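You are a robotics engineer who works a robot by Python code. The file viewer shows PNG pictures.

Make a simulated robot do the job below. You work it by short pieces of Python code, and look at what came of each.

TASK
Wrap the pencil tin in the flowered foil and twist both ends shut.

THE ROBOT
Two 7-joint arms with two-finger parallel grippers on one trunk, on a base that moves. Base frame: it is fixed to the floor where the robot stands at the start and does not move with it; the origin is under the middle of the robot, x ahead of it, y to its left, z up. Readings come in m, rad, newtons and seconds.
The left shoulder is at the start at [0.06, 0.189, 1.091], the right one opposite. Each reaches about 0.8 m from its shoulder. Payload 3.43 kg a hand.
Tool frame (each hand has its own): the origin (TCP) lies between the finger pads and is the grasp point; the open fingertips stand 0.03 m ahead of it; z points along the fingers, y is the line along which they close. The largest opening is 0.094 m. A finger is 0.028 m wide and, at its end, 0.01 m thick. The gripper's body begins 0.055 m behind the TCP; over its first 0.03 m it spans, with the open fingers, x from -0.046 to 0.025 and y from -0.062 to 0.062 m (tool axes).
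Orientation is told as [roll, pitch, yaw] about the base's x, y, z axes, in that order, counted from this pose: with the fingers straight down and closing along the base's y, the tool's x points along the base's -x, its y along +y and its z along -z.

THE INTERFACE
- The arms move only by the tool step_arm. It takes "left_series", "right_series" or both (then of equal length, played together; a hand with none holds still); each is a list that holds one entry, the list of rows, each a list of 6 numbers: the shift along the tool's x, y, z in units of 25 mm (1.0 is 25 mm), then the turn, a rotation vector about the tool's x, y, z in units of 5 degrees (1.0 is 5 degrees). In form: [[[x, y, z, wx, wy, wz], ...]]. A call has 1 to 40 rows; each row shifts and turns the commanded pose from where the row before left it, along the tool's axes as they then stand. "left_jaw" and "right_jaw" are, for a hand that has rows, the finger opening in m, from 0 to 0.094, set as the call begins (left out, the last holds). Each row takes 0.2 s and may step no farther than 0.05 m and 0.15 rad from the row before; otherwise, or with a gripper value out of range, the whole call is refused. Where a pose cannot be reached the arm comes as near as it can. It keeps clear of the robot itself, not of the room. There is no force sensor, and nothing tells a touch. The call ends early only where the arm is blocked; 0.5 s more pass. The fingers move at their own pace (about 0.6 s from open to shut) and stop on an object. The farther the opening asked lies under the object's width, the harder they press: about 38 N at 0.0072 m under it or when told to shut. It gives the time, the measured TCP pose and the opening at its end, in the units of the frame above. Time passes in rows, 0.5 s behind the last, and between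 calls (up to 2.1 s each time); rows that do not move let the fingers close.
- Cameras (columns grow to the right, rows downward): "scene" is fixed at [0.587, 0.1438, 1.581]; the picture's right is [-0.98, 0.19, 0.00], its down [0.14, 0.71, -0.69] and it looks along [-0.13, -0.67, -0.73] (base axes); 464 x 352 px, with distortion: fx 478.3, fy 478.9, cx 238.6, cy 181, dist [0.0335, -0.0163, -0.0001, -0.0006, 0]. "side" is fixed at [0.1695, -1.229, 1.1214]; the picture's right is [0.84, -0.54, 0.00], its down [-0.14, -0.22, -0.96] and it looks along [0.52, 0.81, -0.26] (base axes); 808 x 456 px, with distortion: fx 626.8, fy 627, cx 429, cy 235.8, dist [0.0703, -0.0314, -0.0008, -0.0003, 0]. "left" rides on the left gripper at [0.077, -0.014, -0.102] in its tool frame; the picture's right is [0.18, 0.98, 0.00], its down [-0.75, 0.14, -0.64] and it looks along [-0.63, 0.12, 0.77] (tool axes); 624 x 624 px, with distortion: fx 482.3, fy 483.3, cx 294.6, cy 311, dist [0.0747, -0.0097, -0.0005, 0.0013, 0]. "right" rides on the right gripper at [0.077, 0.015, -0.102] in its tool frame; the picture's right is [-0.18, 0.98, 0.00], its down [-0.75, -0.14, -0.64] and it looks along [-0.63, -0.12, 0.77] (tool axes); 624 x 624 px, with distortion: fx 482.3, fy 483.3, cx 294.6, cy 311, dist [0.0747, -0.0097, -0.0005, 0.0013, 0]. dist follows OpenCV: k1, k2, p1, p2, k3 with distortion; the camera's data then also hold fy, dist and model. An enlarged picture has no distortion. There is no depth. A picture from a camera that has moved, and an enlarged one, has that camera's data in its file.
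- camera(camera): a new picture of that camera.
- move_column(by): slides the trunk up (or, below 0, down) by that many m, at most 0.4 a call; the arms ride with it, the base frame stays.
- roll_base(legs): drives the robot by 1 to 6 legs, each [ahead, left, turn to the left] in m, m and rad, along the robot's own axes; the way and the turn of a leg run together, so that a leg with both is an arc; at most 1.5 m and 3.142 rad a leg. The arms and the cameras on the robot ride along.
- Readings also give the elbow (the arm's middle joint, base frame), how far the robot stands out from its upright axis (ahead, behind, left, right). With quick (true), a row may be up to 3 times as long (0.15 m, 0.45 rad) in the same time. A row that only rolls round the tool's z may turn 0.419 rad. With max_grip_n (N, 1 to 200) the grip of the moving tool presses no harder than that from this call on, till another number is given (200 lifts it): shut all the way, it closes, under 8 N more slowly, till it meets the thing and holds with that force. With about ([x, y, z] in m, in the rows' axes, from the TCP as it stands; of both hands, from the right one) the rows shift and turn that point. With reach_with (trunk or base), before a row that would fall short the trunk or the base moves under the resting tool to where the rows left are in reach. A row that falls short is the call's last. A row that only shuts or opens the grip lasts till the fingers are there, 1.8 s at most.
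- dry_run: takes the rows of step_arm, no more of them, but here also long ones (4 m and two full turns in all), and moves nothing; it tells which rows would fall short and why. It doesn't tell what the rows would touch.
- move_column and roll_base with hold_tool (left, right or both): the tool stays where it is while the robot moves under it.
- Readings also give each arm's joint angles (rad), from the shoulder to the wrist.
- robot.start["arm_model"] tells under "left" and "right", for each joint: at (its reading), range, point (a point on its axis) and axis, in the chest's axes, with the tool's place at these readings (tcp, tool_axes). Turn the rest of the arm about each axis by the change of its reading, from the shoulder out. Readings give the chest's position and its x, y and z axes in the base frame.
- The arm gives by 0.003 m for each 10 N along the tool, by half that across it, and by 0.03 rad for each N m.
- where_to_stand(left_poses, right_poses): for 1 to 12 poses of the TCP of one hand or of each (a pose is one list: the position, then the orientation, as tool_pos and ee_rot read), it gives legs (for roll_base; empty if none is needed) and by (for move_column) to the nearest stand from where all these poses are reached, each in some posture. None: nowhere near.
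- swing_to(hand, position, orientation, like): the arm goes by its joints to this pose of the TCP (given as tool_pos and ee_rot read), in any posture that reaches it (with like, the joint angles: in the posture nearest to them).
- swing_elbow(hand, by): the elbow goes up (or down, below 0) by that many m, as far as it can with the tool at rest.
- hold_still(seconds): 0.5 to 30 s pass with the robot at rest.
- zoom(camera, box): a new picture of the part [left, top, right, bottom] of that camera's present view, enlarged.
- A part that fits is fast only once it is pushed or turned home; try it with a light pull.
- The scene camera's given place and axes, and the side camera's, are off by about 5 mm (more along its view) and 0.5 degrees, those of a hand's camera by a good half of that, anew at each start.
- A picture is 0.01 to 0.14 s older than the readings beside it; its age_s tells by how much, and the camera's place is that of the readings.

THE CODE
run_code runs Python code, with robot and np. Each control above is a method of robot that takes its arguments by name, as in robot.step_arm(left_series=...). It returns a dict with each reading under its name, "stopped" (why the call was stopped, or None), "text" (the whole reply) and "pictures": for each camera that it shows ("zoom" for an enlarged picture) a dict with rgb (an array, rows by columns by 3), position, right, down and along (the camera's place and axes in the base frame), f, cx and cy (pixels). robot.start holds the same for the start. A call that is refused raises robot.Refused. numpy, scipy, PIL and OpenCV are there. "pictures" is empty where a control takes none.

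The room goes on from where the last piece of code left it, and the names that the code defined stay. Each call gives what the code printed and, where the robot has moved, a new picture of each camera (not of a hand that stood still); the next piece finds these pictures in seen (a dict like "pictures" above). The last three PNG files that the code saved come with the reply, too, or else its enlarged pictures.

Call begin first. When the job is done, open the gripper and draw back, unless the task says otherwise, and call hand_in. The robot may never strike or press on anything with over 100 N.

Request:
begin()

```text
The code runs in /workdir/runs/start0.
clock: 0.0
left_tool_pos: [0.4088, -0.0651, 1.0183]
left_ee_rot: [0.001, -0.001, 0.001]
left_gripper_width: 0.094
left_joint angles: [-0.628, 0.546, -0.054, 1.689, 0.0, 0.96, 0.627]
left_elbow: [0.2111, 0.0789, 1.3503]
right_tool_pos: [0.2487, -0.3811, 1.0597]
right_ee_rot: [0.001, 0.002, 0.0]
right_gripper_width: 0.0939
right_joint angles: [0.791, -0.115, 0.209, 2.135, 0.0, 0.913, -0.791]
right_elbow: [0.0824, -0.2089, 1.4018]
trunk travel left (down, up): [-0.663, 0.327]
robot x, y, heading: [0.0, -0.0001, -0.002]
stands out: [0.462, 0.23, 0.279, 0.442]
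chest position: [-0.0, -0.002, 1.0899]
chest axes: [[1.0, 0.0, -0.0009], [0.0, 1.0, 0.0011], [0.0009, -0.0011, 1.0]]
at 0 s; pictures: scene, right, left, side
```

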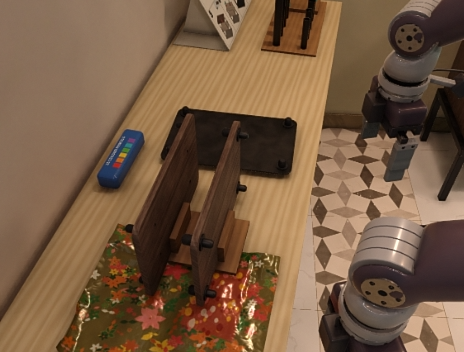

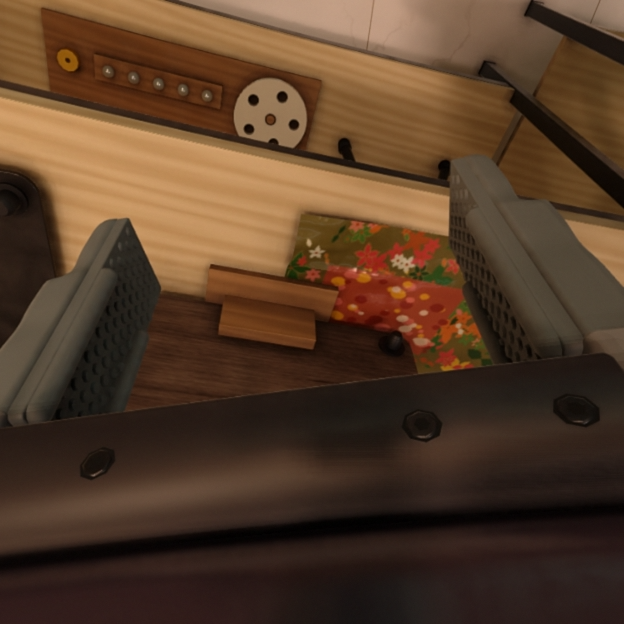

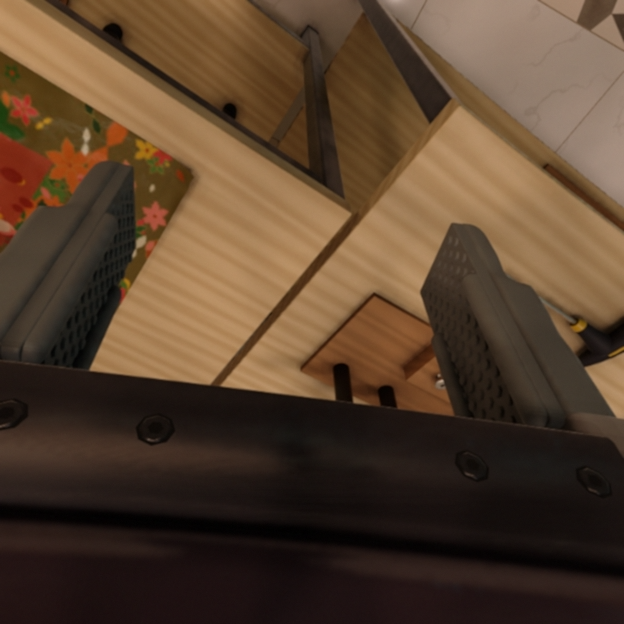

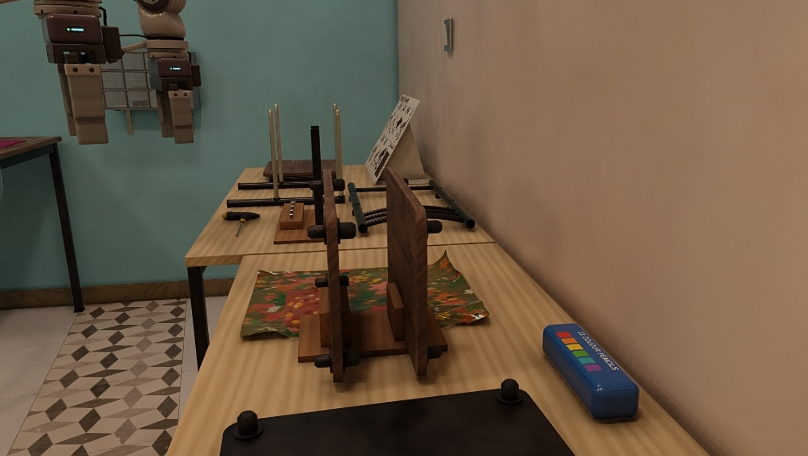

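```python
import json
print({k:v for k,v in robot.start.items() if k not in ('pictures','text')})
for c,p in robot.start['pictures'].items():
    print(c,{k:(v if k!='rgb' else v.shape) for k,v in p.items()})
r=robot.zoom(camera='scene',box=[40,200,300,352])
r2=robot.zoom(camera='side',box=[220,220,520,400])
r3=robot.zoom(camera='scene',box=[70,110,190,210])
print({k:(v if k!='rgb' else v.shape) for k,v in r['pictures']['zoom'].items()})
```

```text
{'stopped': None, 'clock': 0.0, 'left_tool_pos': [0.4088, -0.0651, 1.0183], 'left_ee_rot': [0.001, -0.001, 0.001], 'left_gripper_width': 0.094, 'left_joint angles': [-0.628, 0.546, -0.054, 1.689, 0.0, 0.96, 0.627], 'left_elbow': [0.2111, 0.0789, 1.3503], 'right_tool_pos': [0.2487, -0.3811, 1.0597], 'right_ee_rot': [0.001, 0.002, 0.0], 'right_gripper_width': 0.0939, 'right_joint angles': [0.791, -0.115, 0.209, 2.135, 0.0, 0.913, -0.791], 'right_elbow': [0.0824, -0.2089, 1.4018], 'trunk travel left (down, up)': [-0.663, 0.327], 'robot x, y, heading': [0.0, -0.0001, -0.002], 'stands out': [0.462, 0.23, 0.279, 0.442], 'chest position': [-0.0, -0.002, 1.0899], 'chest axes': [[1.0, 0.0, -0.0009], [0.0, 1.0, 0.0011], [0.0009, -0.0011, 1.0]], 'arm_model': {'left': {'at': [-0.62745, 0.54594, -0.05358, 1.68896, 0.0, 0.96011, 0.62745], 'range': [[-2.25147, 2.25147], [-0.31416, 2.70526], [-0.45379, 1.65806], [0.03491, 2.56563], [-2.86234, 2.86234], [-2.00713, 0.95993], [-3.00197, 3.00197]], 'point': [[0.0591, 0.1899, -0.0998], [0.059, 0.19, 0.0002], [0.1257, 0.1418, 0.136], [0.211, 0.0799, 0.2597], [0.2846, 0.0266, 0.2386], [0.4066, -0.062, 0.1334], [0.4067, -0.0621, 0.0634]], 'axis': [[-0.0009, 0.0011, 1.0], [0.5871, 0.8095, -0.0004], [0.5871, 0.8095, -0.0004], [0.5871, 0.8095, -0.0004], [-0.6638, 0.4817, 0.5722], [0.5871, 0.8095, -0.0003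], [-0.0011, 0.0012, 1.0]], 'slides': [False, False, False, False, False, False, False], 'tcp': [0.4069, -0.0622, -0.0716], 'tool_axes': [[-1.0, 0.0001, -0.0011], [0.0001, 1.0, -0.0012], [0.0011, -0.0012, -1.0]]}, 'right': {'at': [0.79151, -0.11554, 0.21014, 2.13384, 0.0, 0.91316, -0.79151], 'range': [[-2.25147, 2.25147], [-0.31416, 2.70526], [-0.45379, 1.65806], [0.03491, 2.56563], [-2.86234, 2.86234], [-2.00713, 0.95993], [-3.00197, 3.00197]], 'point': [[0.0591, -0.1877, -0.0993], [0.059, -0.1876, 0.0007], [0.046, -0.1744, 0.1583], [0.0807, -0.2095, 0.3132], [0.1438, -0.2733, 0.2879], [0.2462, -0.377, 0.1756], [0.2462, -0.3771, 0.1056]], 'axis': [[0.0009, -0.0011, -1.0], [0.7114, 0.7028, -0.0001], [0.7114, 0.7028, -0.0001], [0.7114, 0.7028, -0.0001], [0.5568, -0.5637, -0.6101], [0.7114, 0.7028, -0.0002], [0.0008, -0.0011, -1.0]], 'slides': [False, False, False, False, False, False, False], 'tcp': [0.2463, -0.3772, -0.0294], 'tool_axes': [[-1.0, -0.0001, -0.0008], [-0.0001, 1.0, -0.0011], [0.0008, -0.0011, -1.0]]}}}
scene {'position': array([0.587 , 0.1438, 1.581 ]), 'right': array([-0.9813,  0.1922,  0.    ]), 'down': array([ 0.1398,  0.7139, -0.6862]), 'along': array([-0.1319, -0.6734, -0.7274]), 'f': 478.3, 'cx': 238.6, 'cy': 181.0, 'fy': 478.9, 'dist': array([ 0.0335, -0.0163, -0.0001, -0.0006,  0.    ]), 'model': 'radial', 'age_s': 0.116, 'rgb': (352, 464, 3)}
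right {'position': array([ 0.1724, -0.3647,  1.1604]), 'right': array([1.819e-01, 9.833e-01, 7.000e-04]), 'down': array([ 0.7542, -0.14  ,  0.6416]), 'along': array([ 0.6309, -0.1162, -0.7671]), 'f': 482.3, 'cx': 294.6, 'cy': 311.0, 'fy': 483.3, 'dist': array([ 0.0747, -0.0097, -0.0005,  0.0013,  0.    ]), 'model': 'radial', 'age_s': 0.017, 'rgb': (624, 624, 3)}
left {'position': array([ 0.3307, -0.0783,  1.1196]), 'right': array([-0.1847,  0.9828,  0.0031]), 'down': array([0.7545, 0.1399, 0.6412]), 'along': array([ 0.6296,  0.1208, -0.7674]), 'f': 482.3, 'cx': 294.6, 'cy': 311.0, 'fy': 483.3, 'dist': array([ 0.0747, -0.0097, -0.0005,  0.0013,  0.    ]), 'model': 'radial', 'age_s': 0.031, 'rgb': (624, 624, 3)}
side {'position': array([ 0.1695, -1.229 ,  1.1214]), 'right': array([ 0.8429, -0.5381,  0.    ]), 'down': array([-0.1415, -0.2216, -0.9648]), 'along': array([ 0.5192,  0.8132, -0.2629]), 'f': 626.8, 'cx': 429.0, 'cy': 235.8, 'fy': 627.0, 'dist': array([ 0.0703, -0.0314, -0.0008, -0.0003,  0.    ]), 'model': 'radial', 'age_s': 0.079, 'rgb': (456, 808, 3)}
{'position': array([0.587 , 0.1438, 1.581 ]), 'right': array([-0.9813,  0.1922,  0.    ]), 'down': array([ 0.1398,  0.7139, -0.6862]), 'along': array([-0.1319, -0.6734, -0.7274]), 'f': 857.5, 'cx': 353.9, 'cy': 29.8, 'age_s': 0.076, 'rgb': (354, 464, 3)}
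at 2 s; pictures: 002_zoom.png, 003_zoom.png, 004_zoom.png
```

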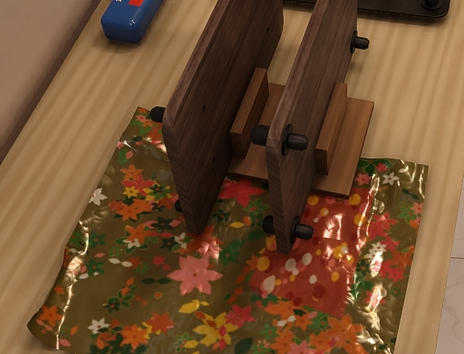

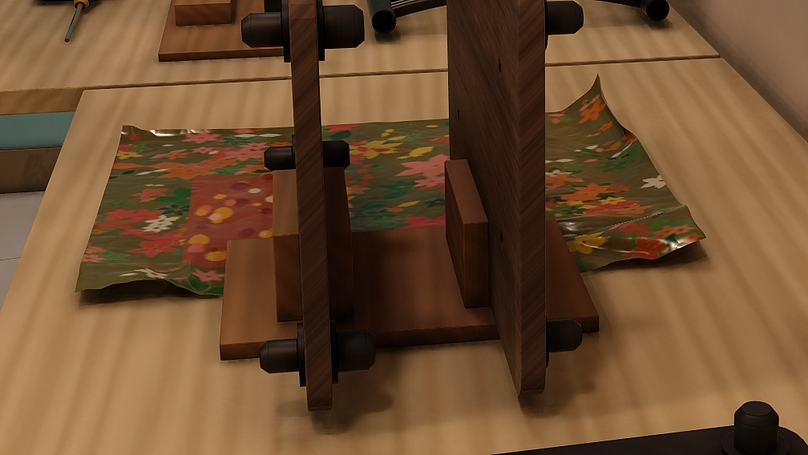

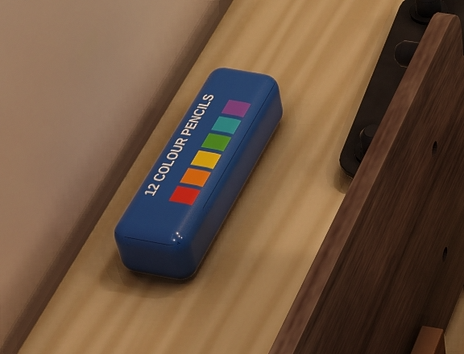

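```python
import cv2, numpy as np
from PIL import Image, ImageDraw
from scipy.spatial.transform import Rotation as Rot
np.set_printoptions(precision=4,suppress=True,linewidth=160)
def Kof(p): return np.array([[p['f'],0,p['cx']],[0,p.get('fy',p['f']),p['cy']],[0,0,1.]])
def ray(p,u,v):
    d=p.get('dist',None)
    x=cv2.undistortPoints(np.array([[[u,v]]],float),Kof(p),np.array(d,float) if d is not None else None)[0,0]
    r=np.array(p['right'])*x[0]+np.array(p['down'])*x[1]+np.array(p['along'])
    return np.array(p['position']),r/np.linalg.norm(r)
def onz(p,u,v,z):
    o,r=ray(p,u,v); return o+r*(z-o[2])/r[2]
def proj(p,P):
    P=np.atleast_2d(P)-np.array(p['position'])
    c=np.stack([P@np.array(p['right']),P@np.array(p['down']),P@np.array(p['along'])],1)
    d=p.get('dist',None)
    uv,_=cv2.projectPoints(c.reshape(-1,1,3),np.zeros(3),np.zeros(3),Kof(p),np.array(d,float) if d is not None else np.zeros(5))
    return uv.reshape(-1,2)
def tri(*obs):
    A=np.zeros((3,3));b=np.zeros(3);rs=[]
    for p,u,v in obs:
        o,r=ray(p,u,v);M=np.eye(3)-np.outer(r,r);A+=M;b+=M@o;rs.append((o,M))
    X=np.linalg.solve(A,b)
    return X,[round(float(np.linalg.norm(M@(X-o))),4) for o,M in rs]
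S0=robot.start['pictures']
zs=r['pictures']['zoom'];zd=r2['pictures']['zoom'];zt=r3['pictures']['zoom']
print('foil corner near robot,-y',tri((zs,428,166),(zd,76,292),(S0['right'],302,212)))
print('foil corner far,-y',tri((zs,138,107),(zd,706,237)))
print('foil corner far,+y',tri((zs,27,326),(zd,598,74)))
print('foil corner near,+y',tri((S0['left'],194,174),(zd,122,125)))
print('rack base corner',tri((zs,374,102),(zd,220,347),(S0['right'],209,265)))
print('table corner',tri((S0['left'],355,213),(zd,84,91)))
print('tin purple',tri((zt,236,109),(S0['side'],592,368)),'red',tri((zt,184,195),(S0['side'],564,335)))
```

```text
foil corner near robot,-y (array([ 0.3905, -0.3961,  0.7515]), [0.0035, 0.0038, 0.0016])
foil corner far,-y (array([ 0.7191, -0.5383,  0.7617]), [0.0006, 0.0006])
foil corner far,+y (array([ 0.8259, -0.2702,  0.7794]), [0.0027, 0.0027])
foil corner near,+y (array([ 0.5031, -0.1247,  0.7556]), [0.0024, 0.0024])
rack base corner (array([ 0.4331, -0.5007,  0.7504]), [0.0024, 0.0026, 0.0011])
table corner (array([0.5165, 0.0116, 0.7448]), [0.0037, 0.0037])
tin purple (array([ 0.6775, -0.7774,  0.7867]), [0.0006, 0.0006]) red (array([ 0.7143, -0.6961,  0.7878]), [0.0, 0.0])
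at 2 s; pictures: none, as the robot has not moved
```

```python
a=robot.zoom(camera='scene',box=[180,215,290,300])
b=robot.zoom(camera='side',box=[230,290,350,380])
c=robot.zoom(camera='right',box=[190,190,400,400])
```

```text
at 5 s; pictures: 005_zoom.png, 006_zoom.png, 007_zoom.png
```

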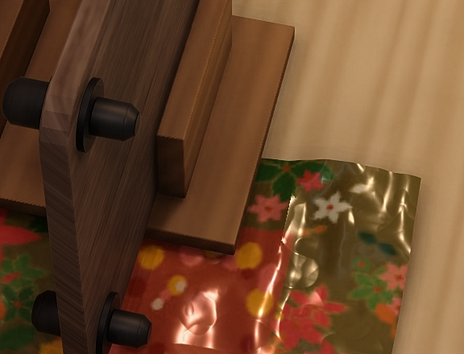

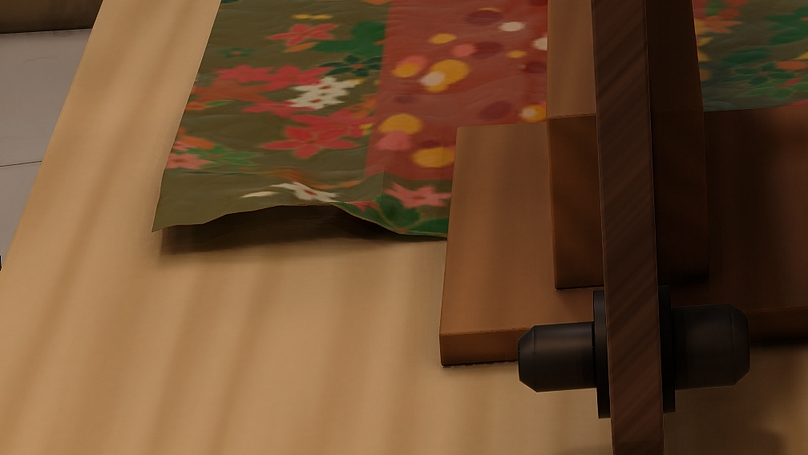

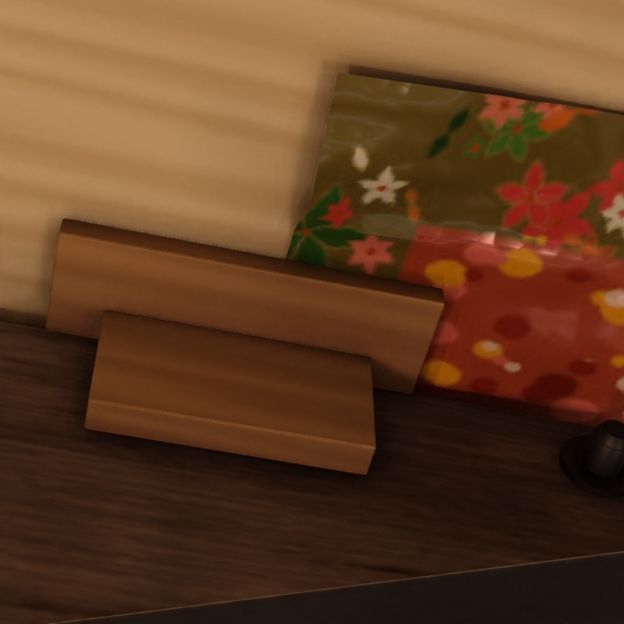

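```python
sc=S0['scene'];sd=S0['side']
for z in (0.745,):
    print('front edge scene',onz(sc,341,3,z),onz(sc,292,345,z))
    print('front edge side',onz(sd,243,255,z),onz(sd,167,455,z))
    print('front edge right cam',onz(S0['right'],0,92,z),onz(S0['right'],620,224,z))
    print('front edge left cam',onz(S0['left'],40,2,z),onz(S0['left'],355,213,z))
    print('back edge side',onz(sd,497,243,z),onz(sd,710,453,z))
    print('back edge scene',onz(sc,0,322,z),onz(sc,175,40,z))
print('rack peg top',tri((sc,207,241),(sd,333,178)))
print('panel top corners',tri((sc,238,121),(sd,333,215)),tri((sc,192,114),(sd,420,208)))
print('peg',tri((sc,243,135),(sd,316,231)))
AM=robot.start['arm_model']
def fk(hand,q,full=False):
    m=AM[hand];R=np.eye(3);t=np.zeros(3);pts=[];axs=[]
    for i in range(7):
        a=np.array(m['axis'][i]);a/=np.linalg.norm(a);p=np.array(m['point'][i])
        pts.append(R@p+t);axs.append(R@a)
        Ri=Rot.from_rotvec(a*(q[i]-m['at'][i])).as_matrix()
        t=R@(p-Ri@p)+t;R=R@Ri
    P=R@np.array(m['tcp'])+t;Rt=R@np.array(m['tool_axes']).T
    return (P,Rt,np.array(pts),np.array(axs)) if full else (P,Rt)
print(fk('left',np.zeros(7),True));print(fk('right',np.zeros(7),True))
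```

```text
front edge scene [-0.1059 -1.438   0.745 ] [ 0.4188 -0.2113  0.745 ]
front edge side [0.5124 0.0137 0.745 ] [ 0.2482 -0.6226  0.745 ]
front edge right cam [ 0.2493 -0.6165  0.745 ] [ 0.4649 -0.1049  0.745 ]
front edge left cam [ 0.4148 -0.2277  0.745 ] [0.5206 0.0115 0.745 ]
back edge side [ 1.0061 -0.1954  0.745 ] [ 0.7055 -0.9103  0.745 ]
back edge scene [ 0.9416 -0.3611  0.745 ] [ 0.5188 -1.2996  0.745 ]
rack peg top (array([ 0.5571, -0.3255,  0.9482]), [0.0097, 0.0097])
panel top corners (array([ 0.4447, -0.5965,  0.9594]), [0.0015, 0.0015]) (array([ 0.5344, -0.6339,  0.9628]), [0.0027, 0.0027])
peg (array([ 0.4357, -0.5748,  0.9381]), [0.0015, 0.0015])
(array([0.0582, 0.191 , 0.7932]), array([[ 1.    , -0.0001, -0.001 ],
       [ 0.0001,  1.    ,  0.0012],
       [ 0.001 , -0.0012,  1.    ]]), array([[ 0.0591,  0.1899, -0.0998],
       [ 0.059 ,  0.19  ,  0.0002],
       [ 0.0589,  0.1903,  0.159 ],
       [ 0.0934,  0.1904,  0.3178],
       [ 0.0586,  0.1905,  0.4044],
       [ 0.0585,  0.1907,  0.5882],
       [ 0.0584,  0.1908,  0.6582]]), array([[-0.0009,  0.0011,  1.    ],
       [ 0.    ,  1.    , -0.0011],
       [ 0.    ,  1.    , -0.0011],
       [ 0.    ,  1.    , -0.0011],
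       [ 0.0009, -0.0011, -1.    ],
       [-0.0001,  1.    , -0.0012],
       [ 0.001 , -0.0012, -1.    ]]))
(array([ 0.0584, -0.1867,  0.7937]), array([[ 1.    ,  0.0001, -0.0008],
       [-0.0001,  1.    ,  0.001 ],
       [ 0.0008, -0.001 ,  1.    ]]), array([[ 0.0591, -0.1877, -0.0993],
       [ 0.059 , -0.1876,  0.0007],
       [ 0.0589, -0.1874,  0.1594],
       [ 0.0934, -0.1872,  0.3182],
       [ 0.0587, -0.1871,  0.4047],
       [ 0.0586, -0.1869,  0.5887],
       [ 0.0585, -0.1869,  0.6587]]), array([[ 0.0009, -0.0011, -1.    ],
       [-0.    ,  1.    , -0.0011],
       [-0.    ,  1.    , -0.0011],
       [-0.    ,  1.    , -0.0011],
       [-0.0009,  0.0011,  1.    ],
       [ 0.    ,  1.    , -0.001 ],
       [-0.0008,  0.001 ,  1.    ]]))
at 5 s; pictures: none, as the robot has not moved
```

```python
TH=-0.40
RW=Rot.from_euler('z',TH).as_matrix()   # W -> base
R0=np.diag([-1.,1,-1])
def W(P): return np.asarray(P)@RW
def B(P): return np.asarray(P)@RW.T
ST={}
def upd(r):
    for k,v in r.items():
        if k not in('pictures','text'): ST[k]=v
    return r
upd(robot.start)
def pose(h):
    return W(ST[h+'_tool_pos']),RW.T@Rot.from_euler('xyz',ST[h+'_ee_rot']).as_matrix()@R0
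def rpy(r=0,p=0,y=0): return Rot.from_euler('xyz',[r,p,y],degrees=True).as_matrix()@R0
def axes(z,y):
    z=np.array(z,float);z/=np.linalg.norm(z);y=np.array(y,float);y-=z*(y@z);y/=np.linalg.norm(y)
    return np.stack([np.cross(y,z),y,z],1)
def tobase(P,R): return list(map(float,B(P))),list(map(float,Rot.from_matrix(RW@R@R0).as_euler('xyz')))
def rep():
    for h in('left','right'):
        P,R=pose(h);print(h,'P',P,'z',R[:,2].round(3),'y',R[:,1].round(3),'w',ST[h+'_gripper_width'],'q',np.array(ST[h+'_joint angles']).round(2))
    x,y,a=ST['robot x, y, heading'];print('base W',W([x,y,0])[:2],round(a-TH,3),'chest z',ST['chest position'][2],'out',ST['stands out'],'stopped',ST['stopped'],'t',ST['clock'])
def camW(p):
    q=dict(p)
    for k in('position','right','down','along'): q[k]=W(p[k])
    return q
def cam(c): return camW(robot.camera(camera=c)['pictures'][c])
def zoom(c,box): return camW(robot.zoom(camera=c,box=[int(x) for x in box])['pictures']['zoom'])
r=upd(robot.move_column(by=0.08));
r=upd(robot.roll_base(legs=[[0,0,-0.398]]));print(r['text']);rep()
```

```text
clock: 10.1
left_tool_pos: [0.3517, -0.2179, 1.0979]
left_ee_rot: [0.001, 0.002, -0.4]
left_gripper_width: 0.094
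left_joint angles: [-0.628, 0.543, -0.056, 1.686, 0.0, 0.969, 0.628]
left_elbow: [0.2269, -0.0099, 1.4295]
right_tool_pos: [0.0825, -0.446, 1.1413]
right_ee_rot: [0.003, 0.002, -0.4]
right_gripper_width: 0.0939
right_joint angles: [0.791, -0.113, 0.199, 2.133, 0.0, 0.925, -0.791]
right_elbow: [-0.0083, -0.2261, 1.4802]
trunk travel left (down, up): [-0.741, 0.249]
robot x, y, heading: [-0.0015, -0.0013, -0.404]
stands out: [0.462, 0.264, 0.279, 0.441]
chest position: [0.0001, -0.0018, 1.1696]
chest axes: [[0.9211, -0.3894, -0.001], [0.3894, 0.9211, 0.0008], [0.0006, -0.0012, 1.0]]
left P [ 0.4088 -0.0637  1.0979] z [-0.002  0.001 -1.   ] y [0.    1.    0.001] w 0.094 q [-0.63  0.54 -0.06  1.69  0.    0.97  0.63]
right P [ 0.2497 -0.3787  1.1413] z [-0.002  0.003 -1.   ] y [0.    1.    0.003] w 0.0939 q [ 0.79 -0.11  0.2   2.13  0.    0.92 -0.79]
base W [-0.0009 -0.0018] -0.004 chest z 1.1696 out [0.462, 0.264, 0.279, 0.441] stopped None t 10.1
at 10 s; pictures: scene, right, left, side
```

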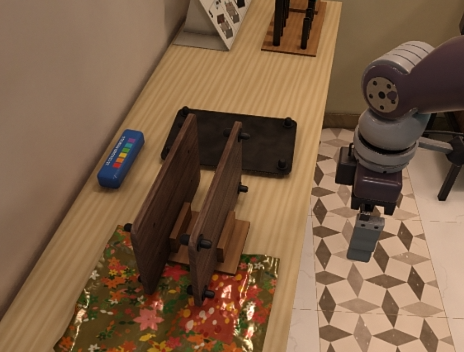

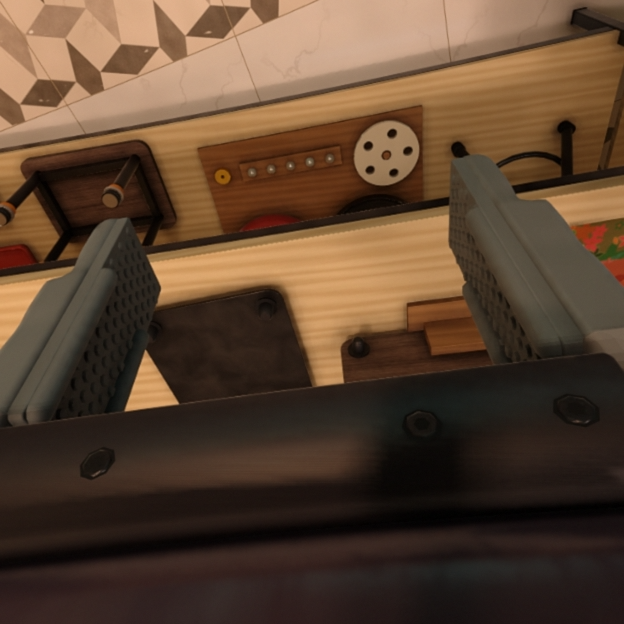

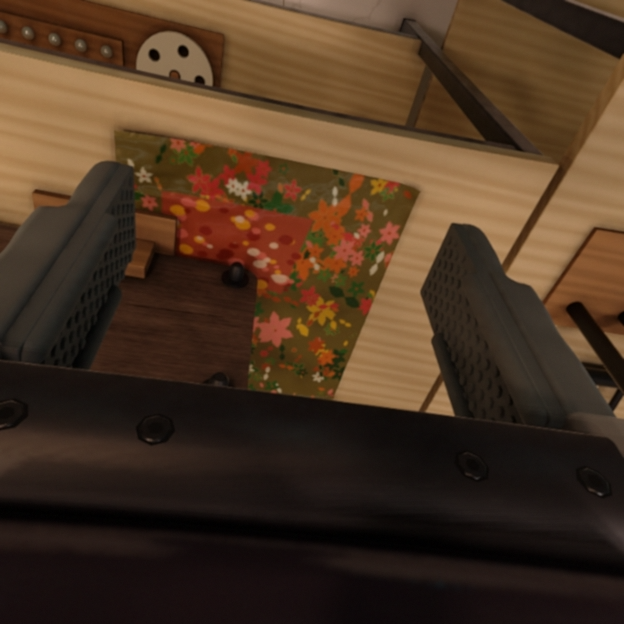

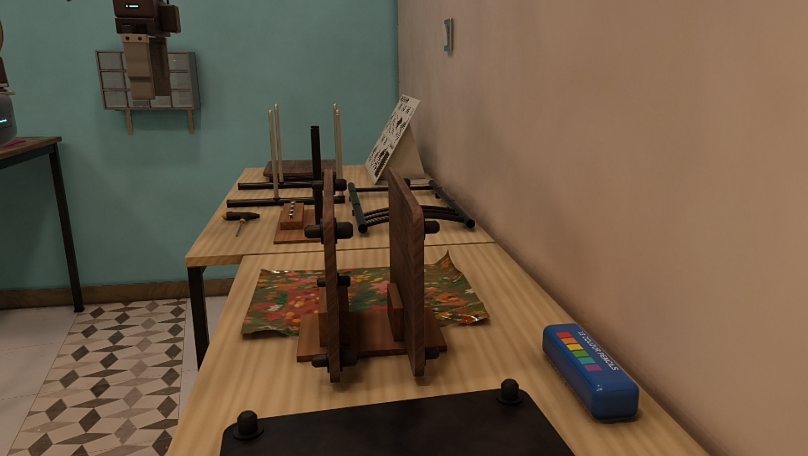

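```python
def save(name,*ims,scale=1):
    ims=[i['rgb'] if isinstance(i,dict) else i for i in ims]
    H=max(i.shape[0] for i in ims)
    im=np.concatenate([np.pad(i,((0,H-i.shape[0]),(0,4),(0,0))) for i in ims],1).astype(np.uint8)
    im=Image.fromarray(im)
    if scale!=1: im=im.resize((int(im.width*scale),int(im.height*scale)),Image.LANCZOS)
    im.save(name+'.png')
z1=zoom('side',[220,220,520,400])
z2=zoom('scene',[40,200,300,352])
save('a',zd,z1);save('b',zs,z2,scale=1.5)
```

```text
at 12 s; pictures: a.png, b.png
```

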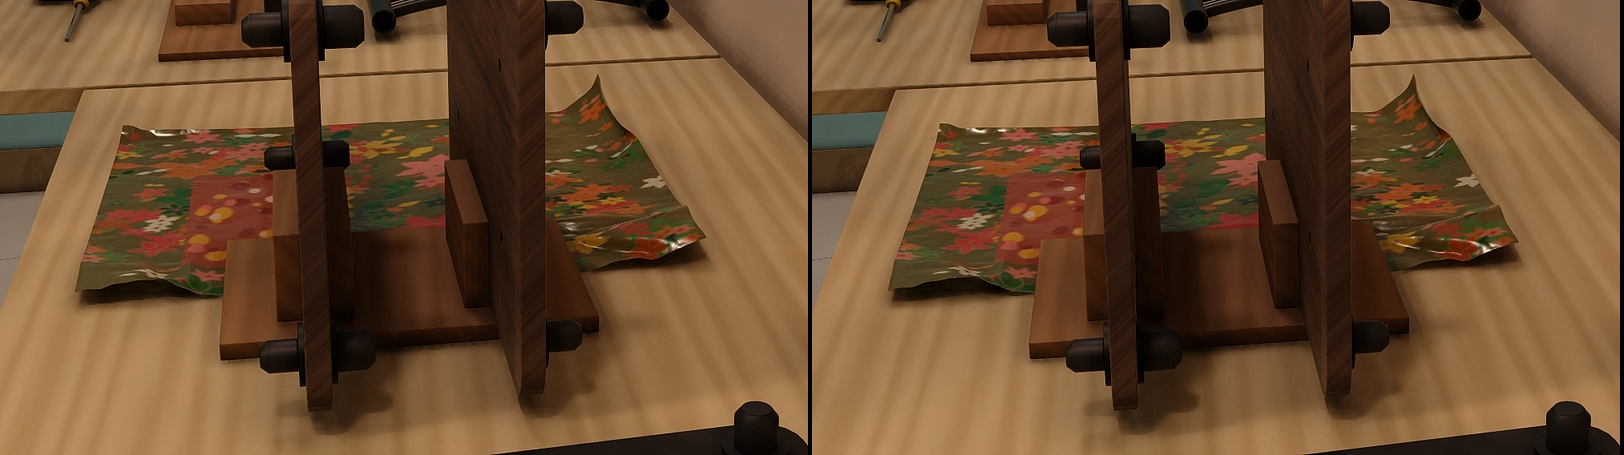

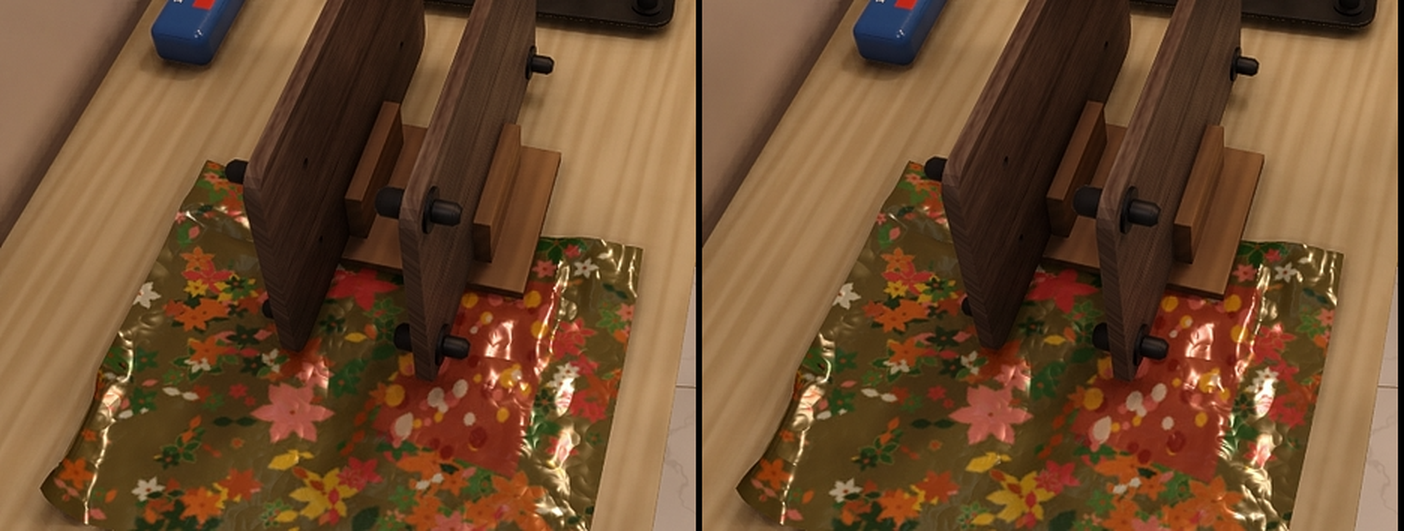

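```python
from scipy.spatial.transform import Slerp
def interp(a,b,n):
    (P0,Ra),(P1,Rb)=a,b
    w=Rot.from_matrix(Ra.T@Rb).as_rotvec()
    return [(np.array(P0)+(np.array(P1)-np.array(P0))*k/n,Ra@Rot.from_rotvec(w*k/n).as_matrix()) for k in range(1,n+1)]
def nsteps(a,b,dl,da):
    return max(1,int(np.ceil(max(np.linalg.norm(np.array(b[0])-np.array(a[0]))/dl,Rot.from_matrix(a[1].T@b[1]).magnitude()/da)-1e-6)))
def torows(start,ps):
    rows=[];P,R=start
    for P1,R1 in ps:
        d=R.T@(np.array(P1)-P)/0.025;w=Rot.from_matrix(R.T@R1).as_rotvec()/np.radians(5)
        rows.append([float(x) for x in list(d)+list(w)]);P,R=np.array(P1),R1
    return rows
def densify(starts,wps,dl,da):
    hs=list(wps);n=len(wps[hs[0]]);out={h:[] for h in hs};cur=dict(starts)
    for i in range(n):
        k=max(nsteps(cur[h],wps[h][i],dl,da) for h in hs)
        for h in hs: out[h]+=interp(cur[h],wps[h][i],k);cur[h]=(np.array(wps[h][i][0],float),wps[h][i][1])
    return out
def go(left=None,right=None,lj=None,rj=None,dl=0.03,da=0.12,wait=0,quiet=False,starts=None,**kw):
    wps={h:(w if isinstance(w,list) else [w]) for h,w in(('left',left),('right',right)) if w is not None}
    st={h:pose(h) for h in wps}
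    if starts: st.update(starts)
    ps=densify(st,wps,dl,da)
    rows={h:torows(st[h],ps[h])+[[0.]*6]*wait for h in wps}
    n=len(next(iter(rows.values())))
    for i in range(0,n,40):
        a={h+'_series':[rows[h][i:i+40]] for h in rows}
        if i==0:
            if lj is not None:a['left_jaw']=lj
            if rj is not None:a['right_jaw']=rj
        r=upd(robot.step_arm(**a,**kw))
        if r['stopped']: print('STOPPED',r['stopped']);break
    for h in wps:
        P,R=pose(h);e=P-np.array(wps[h][-1][0]);ea=Rot.from_matrix(wps[h][-1][1].T@R).magnitude()
        if not quiet or np.linalg.norm(e)>0.004 or ea>0.03: print(h,'at',P,'err',(e*1000).round(1),'ang',round(np.degrees(ea),1),'w',ST[h+'_gripper_width'],'q',np.array(ST[h+'_joint angles']).round(2))
    return r
def dry(left=None,right=None,dl=0.045,da=0.14):
    wps={h:(w if isinstance(w,list) else [w]) for h,w in(('left',left),('right',right)) if w is not None}
    st={h:pose(h) for h in wps}
    r=robot.dry_run(**{h+'_series':[torows(st[h],wps[h])] for h in wps})
    print(r['text']);return r
P,R=pose('right')
dry(right=(np.array([0.40,-0.30,1.10]),rpy(0,35,0)))
dry(right=(np.array([0.40,-0.30,1.10]),rpy(0,0,90)))
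dry(left=(np.array([0.55,0.10,1.10]),rpy(0,-10,-60)))
```

```text
right hand would fall short: row 1 (row 1: joint 6 at its end (1 is at the shoulder); short by 0.147 m and 0.506 rad; no clear posture reaches the last pose from here; it does with the base 0.0 m ahead and 0.1 to the left; it does with the tool turned by [-0.192, 0.087, 0.157] rad about the base axes; with reach_with the robot looks for a place from which the rows are in reach)
every row is in reach
every row is in reach
at 15 s; pictures: scene, side
```

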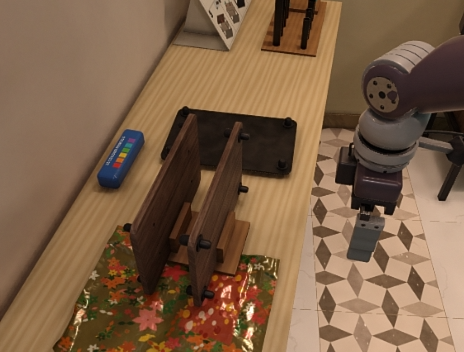

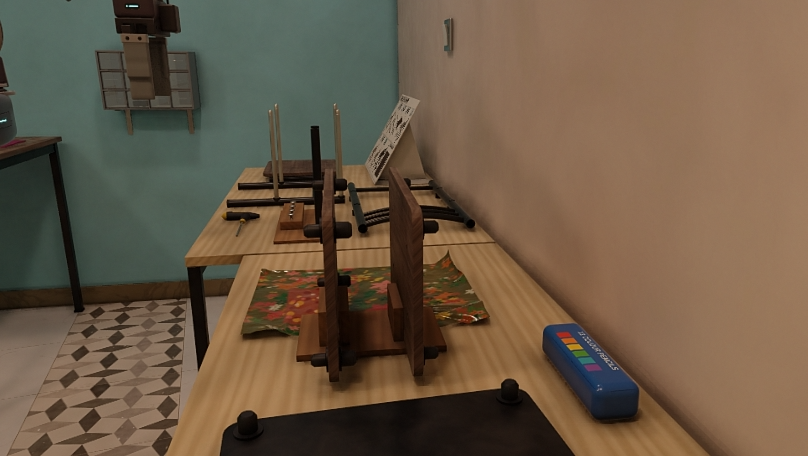

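```python
r=go(left=(np.array([0.56,0.10,1.10]),rpy(0,-5,-65)),right=(np.array([0.28,-0.38,1.14]),rpy(0,0,100)))
rep()
```

```text
left at [0.482  0.0182 1.098 ] err [-78.  -81.8  -2. ] ang 32.5 w 0.094 q [-0.38  0.59 -0.05  1.61  0.02  0.95 -0.2 ]
right at [ 0.2632 -0.3785  1.1402] err [-16.8   1.5   0.2] ang 46.7 w 0.0939 q [ 0.75 -0.08  0.21  2.1   0.    0.91 -1.68]
left P [0.482  0.0182 1.098 ] z [ 0.033 -0.032 -0.999] y [ 0.538  0.843 -0.009] w 0.094 q [-0.38  0.59 -0.05  1.61  0.02  0.95 -0.2 ]
right P [ 0.2632 -0.3785  1.1402] z [ 0.    -0.003 -1.   ] y [-0.802  0.597 -0.002] w 0.0939 q [ 0.75 -0.08  0.21  2.1   0.    0.91 -1.68]
base W [-0.0008 -0.0017] -0.004 chest z 1.1714 out [0.528, 0.264, 0.273, 0.457] stopped None t 19.6
at 20 s; pictures: scene, right, left, side
```

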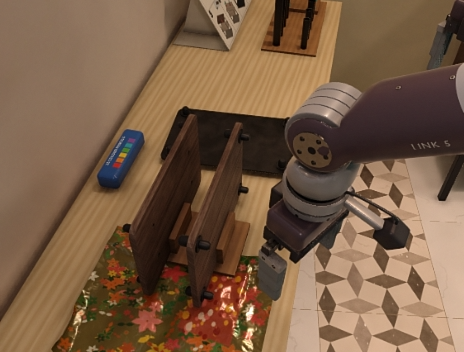

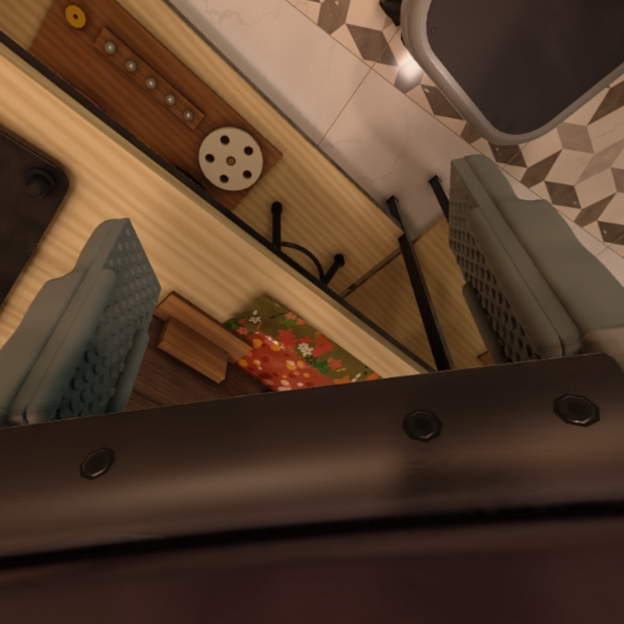

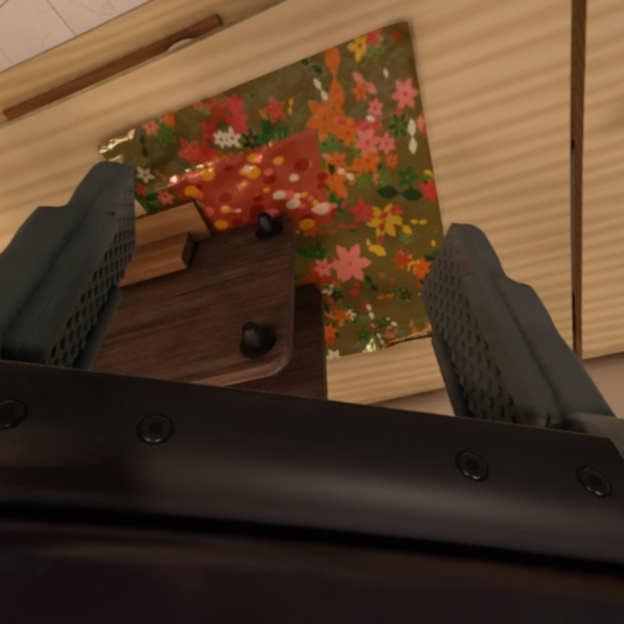

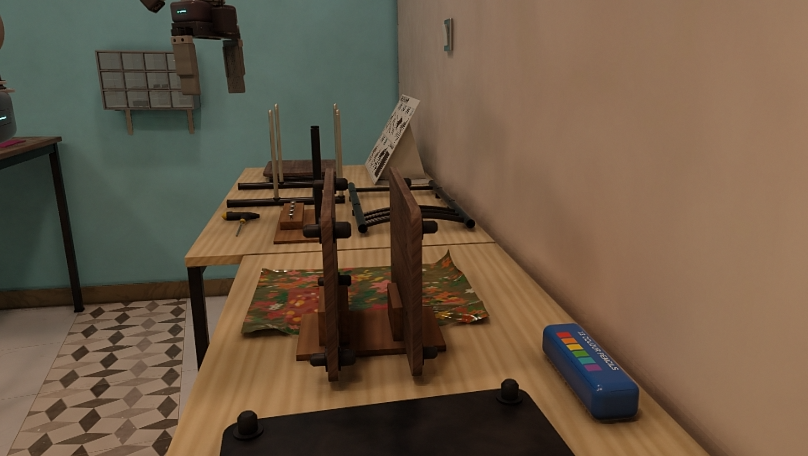

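```python
print(r['text']);print([k for k in r])
pr=camW(seen['right']);pl=camW(seen['left'])
for z in(0.15,0.2,0.25,0.3): print(z,onz(pr,410,50,z),onz(pr,490,135,z),onz(pr,620,75,z))
print('shelf edge',[onz(pr,400,230,z) for z in(0.15,0.25,0.35)],'leg foot',onz(pr,390,199,0),onz(pr,433,179,0))
print('foil',onz(pl,409,22,0.75),onz(pl,97,147,0.75),'gap',onz(pl,573,10,0.745),onz(pl,586,10,0.745),onz(pl,574,350,0.745),onz(pl,582,350,0.745))
print('wall',onz(pl,600,357,0.745),onz(pl,380,397,0.745))
```

```text
clock: 19.6
left_tool_pos: [0.451, -0.1709, 1.098]
left_ee_rot: [-0.009, -0.045, -0.968]
left_gripper_width: 0.094
left_joint angles: [-0.375, 0.59, -0.052, 1.614, 0.021, 0.946, -0.204]
left_elbow: [0.2713, 0.0121, 1.4207]
left hand out of reach, approached as far as the arm can: row 8 (row 8: joint 6 at its end (1 is at the shoulder); short by 0.008 m and 0.035 rad)
right_tool_pos: [0.095, -0.4511, 1.1402]
right_ee_rot: [-0.002, 0.002, 0.531]
right_gripper_width: 0.0939
right_joint angles: [0.752, -0.084, 0.208, 2.103, 0.0, 0.909, -1.682]
right_elbow: [-0.0017, -0.2353, 1.484]
left joints allow a turn about the tool's z of: [2.793, -3.142]
right joints allow a turn about the tool's z of: [4.712, -1.222]
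trunk travel left (down, up): [-0.741, 0.249]
robot x, y, heading: [-0.0014, -0.0013, -0.404]
stands out: [0.528, 0.264, 0.273, 0.457]
chest position: [0.0009, -0.0015, 1.1714]
chest axes: [[0.9213, -0.3888, -0.0009], [0.3888, 0.9213, 0.0008], [0.0006, -0.0011, 1.0]]
['stopped', 'text', 'clock', 'left_tool_pos', 'left_ee_rot', 'left_gripper_width', 'left_joint angles', 'left_elbow', 'left hand out of reach, approached as far as the arm can', 'right_tool_pos', 'right_ee_rot', 'right_gripper_width', 'right_joint angles', 'right_elbow', "left joints allow a turn about the tool's z of", "right joints allow a turn about the tool's z of", 'trunk travel left (down, up)', 'robot x, y, heading', 'stands out', 'chest position', 'chest axes', 'pictures']
0.15 [ 0.2226 -0.1032  0.15  ] [0.2085 0.1614 0.15  ] [-0.0277  0.2497  0.15  ]
0.2 [ 0.2218 -0.1182  0.2   ] [0.2083 0.1343 0.2   ] [-0.0171  0.2186  0.2   ]
0.25 [ 0.221  -0.1332  0.25  ] [0.2081 0.1072 0.25  ] [-0.0065  0.1874  0.25  ]
0.3 [ 0.2201 -0.1482  0.3   ] [0.208  0.0802 0.3   ] [0.0042 0.1563 0.3   ]
shelf edge [array([0.4943, 0.2032, 0.15  ]), array([0.4677, 0.1452, 0.25  ]), array([0.4412, 0.0872, 0.35  ])] leg foot [0.4901 0.1925 0.    ] [0.3747 0.2326 0.    ]
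foil [0.5271 0.0921 0.75  ] [ 0.5197 -0.2056  0.75  ] gap [0.5701 0.2106 0.745 ] [0.5741 0.2196 0.745 ] [0.9836 0.208  0.745 ] [0.9871 0.2173 0.745 ]
wall [1.0093 0.2382 0.745 ] [ 0.9955 -0.0552  0.745 ]
at 20 s; pictures: none, as the robot has not moved
```

```python
def go(left=None,right=None,lj=None,rj=None,dl=0.03,da=0.12,wait=0,quiet=False,starts=None,**kw):
    wps={h:(w if isinstance(w,list) else [w]) for h,w in(('left',left),('right',right)) if w is not None}
    st={h:pose(h) for h in wps}
    if starts: st.update(starts)
    ps=densify(st,wps,dl,da)
    rows={h:torows(st[h],ps[h])+[[0.]*6]*wait for h in wps}
    n=len(next(iter(rows.values())));bad=False
    for i in range(0,n,40):
        a={h+'_series':[rows[h][i:i+40]] for h in rows}
        if i==0:
            if lj is not None:a['left_jaw']=lj
            if rj is not None:a['right_jaw']=rj
        r=upd(robot.step_arm(**a,**kw))
        for k in r:
            if 'out of reach' in k or 'block' in k: print('!!',k,r[k]);bad=True
        if r['stopped']: print('STOPPED',r['stopped']);bad=True
        if bad:break
    for h in wps:
        P,R=pose(h);e=P-np.array(wps[h][-1][0]);ea=Rot.from_matrix(wps[h][-1][1].T@R).magnitude()
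        if not quiet or np.linalg.norm(e)>0.004 or ea>0.03: print(h,'at',P,'err',(e*1000).round(1),'ang',round(np.degrees(ea),1),'w',ST[h+'_gripper_width'],'q',np.array(ST[h+'_joint angles']).round(2))
    if bad: raise RuntimeError('move fell short')
    return r
def A(*x): return np.array(x,float)
r=upd(robot.roll_base(legs=[[0.05,-0.10,0],[0.13,0,0]]));rep()
go(left=(A(0.70,0.12,0.99),rpy(-10,0,-0)@Rot.from_euler('z',80,degrees=True).as_matrix()),right=(A(0.50,-0.48,1.10),rpy(0,-15,0)))
rep()
```

```text
left P [ 0.6581 -0.0842  1.0994] z [ 0.033 -0.032 -0.999] y [ 0.538  0.843 -0.009] w 0.094 q [-0.38  0.59 -0.05  1.62  0.02  0.95 -0.2 ]
right P [ 0.4395 -0.4819  1.141 ] z [ 0.001 -0.002 -1.   ] y [-0.801  0.599 -0.002] w 0.0939 q [ 0.75 -0.09  0.21  2.1   0.    0.91 -1.68]
base W [ 0.1755 -0.101 ] 0.0 chest z 1.1723 out [0.527, 0.253, 0.273, 0.457] stopped None t 24.6
left at [0.703  0.1221 0.9887] err [ 3.   2.1 -1.3] ang 0.4 w 0.094 q [ 0.15  0.79  0.06  1.52  0.24  0.81 -1.72]
right at [ 0.4993 -0.4793  1.1007] err [-0.7  0.7  0.7] ang 0.3 w 0.0939 q [ 0.73 -0.03  0.3   2.13  0.33  0.56 -1.  ]
left P [0.703  0.1221 0.9887] z [ 0.005 -0.176 -0.984] y [ 0.984  0.175 -0.027] w 0.094 q [ 0.15  0.79  0.06  1.52  0.24  0.81 -1.72]
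right P [ 0.4993 -0.4793  1.1007] z [ 0.261 -0.002 -0.965] y [-0.003  1.    -0.003] w 0.0939 q [ 0.73 -0.03  0.3   2.13  0.33  0.56 -1.  ]
base W [ 0.1754 -0.1011] 0.0 chest z 1.1726 out [0.59, 0.253, 0.344, 0.439] stopped None t 27.5
at 28 s; pictures: scene, right, left, side
```

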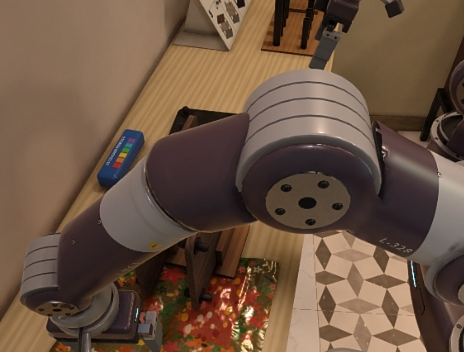

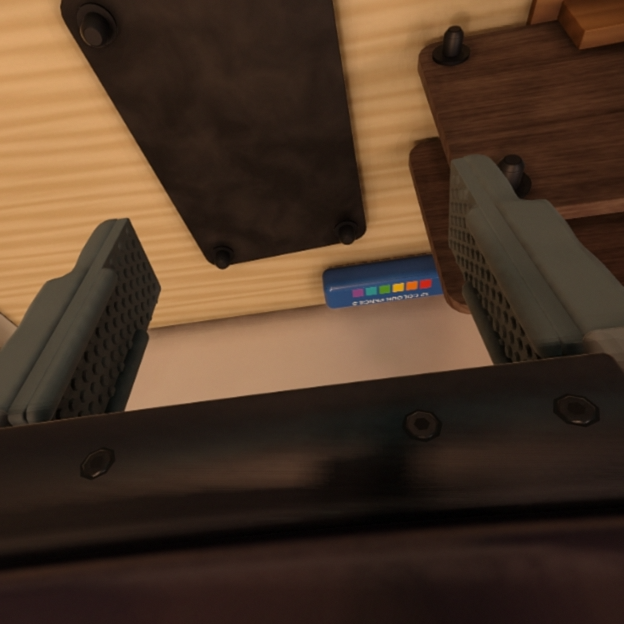

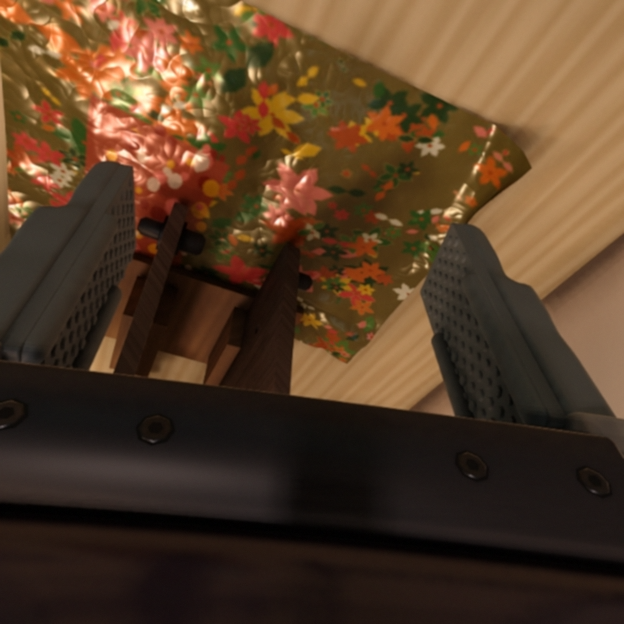

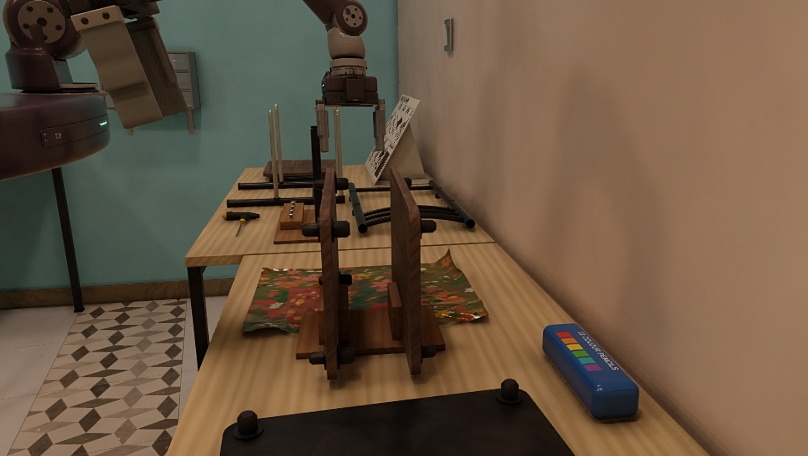

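```python
pl=camW(seen['left']);pr=camW(seen['right']);sd=camW(seen['side']);sc=camW(seen['scene'])
z1=zoom('left',[100,190,340,430]);z2=zoom('left',[300,40,560,300]);z3=zoom('side',[280,280,460,390])
save('a',z1,z2);save('b',z3)
print('corner C',tri((pl,530,167),(sd,448,249)),'corner B',tri((pl,347,363),(sd,489,318)))
print('edge',onz(pl,240,0,0.747),onz(pl,400,85,0.747))
```

```text
corner C (array([0.87  , 0.0826, 0.7774]), [0.0032, 0.0032]) corner B (array([ 0.8746, -0.2107,  0.7537]), [0.0031, 0.0031])
edge [0.6625 0.0946 0.747 ] [0.7749 0.087  0.747 ]
at 30 s; pictures: a.png, b.png
```

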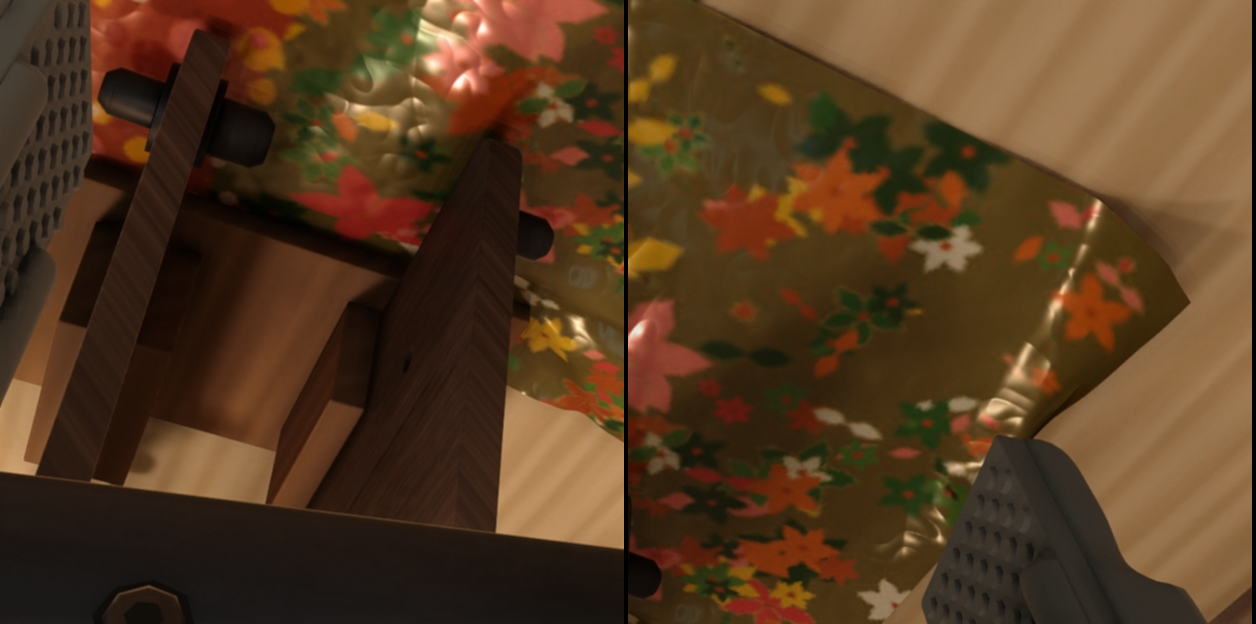

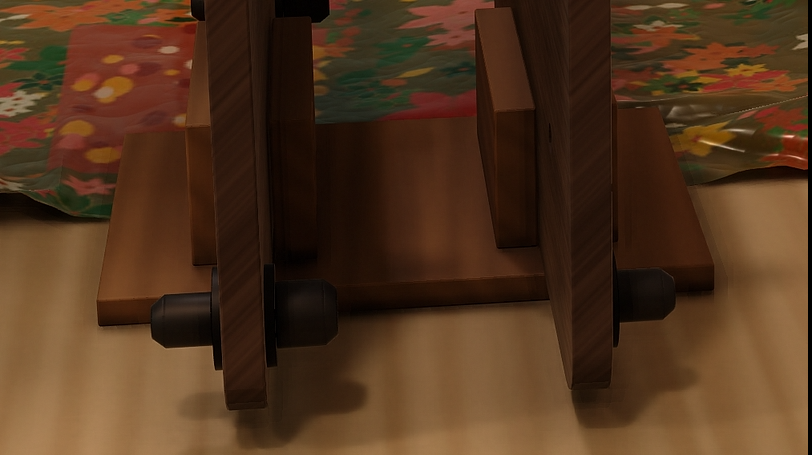

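```python
Rl=rpy(0,0,-90)
go(left=(A(0.69,0.055,0.83),Rl))
go(left=(A(0.69,0.055,0.795),Rl),dl=0.015)
def rel(h,d,**kw):
    P,R=pose(h)
    r=upd(robot.step_arm(**{h+'_series':[torows((P,R),[(P+np.array(d),R)])]},**kw));return pose(h)[0]
z0=pose('left')[0][2]
for i in range(1,12):
    zp=pose('left')[0][2]
    P=rel('left',[0,0,-0.0025]);print(i,P,round((P[2]-zp)*1000,1),round((P[2]-(z0-0.0025*i))*1000,1))
    if P[2]-zp>-0.0012: break
```

```text
left at [0.6889 0.0532 0.8325] err [-1.1 -1.8  2.5] ang 0.2 w 0.094 q [-0.08  1.07  0.19  1.42 -0.    0.47 -1.49]
left at [0.6913 0.056  0.7935] err [ 1.3  1.  -1.5] ang 0.2 w 0.094 q [-0.07  1.18  0.2   1.33 -0.    0.44 -1.5 ]
1 [0.6908 0.0553 0.791 ] -2.5 0.0
2 [0.6898 0.0549 0.7872] -3.8 -1.3
3 [0.6877 0.0555 0.7865] -0.7 0.5
at 37 s; pictures: scene, left, side
```

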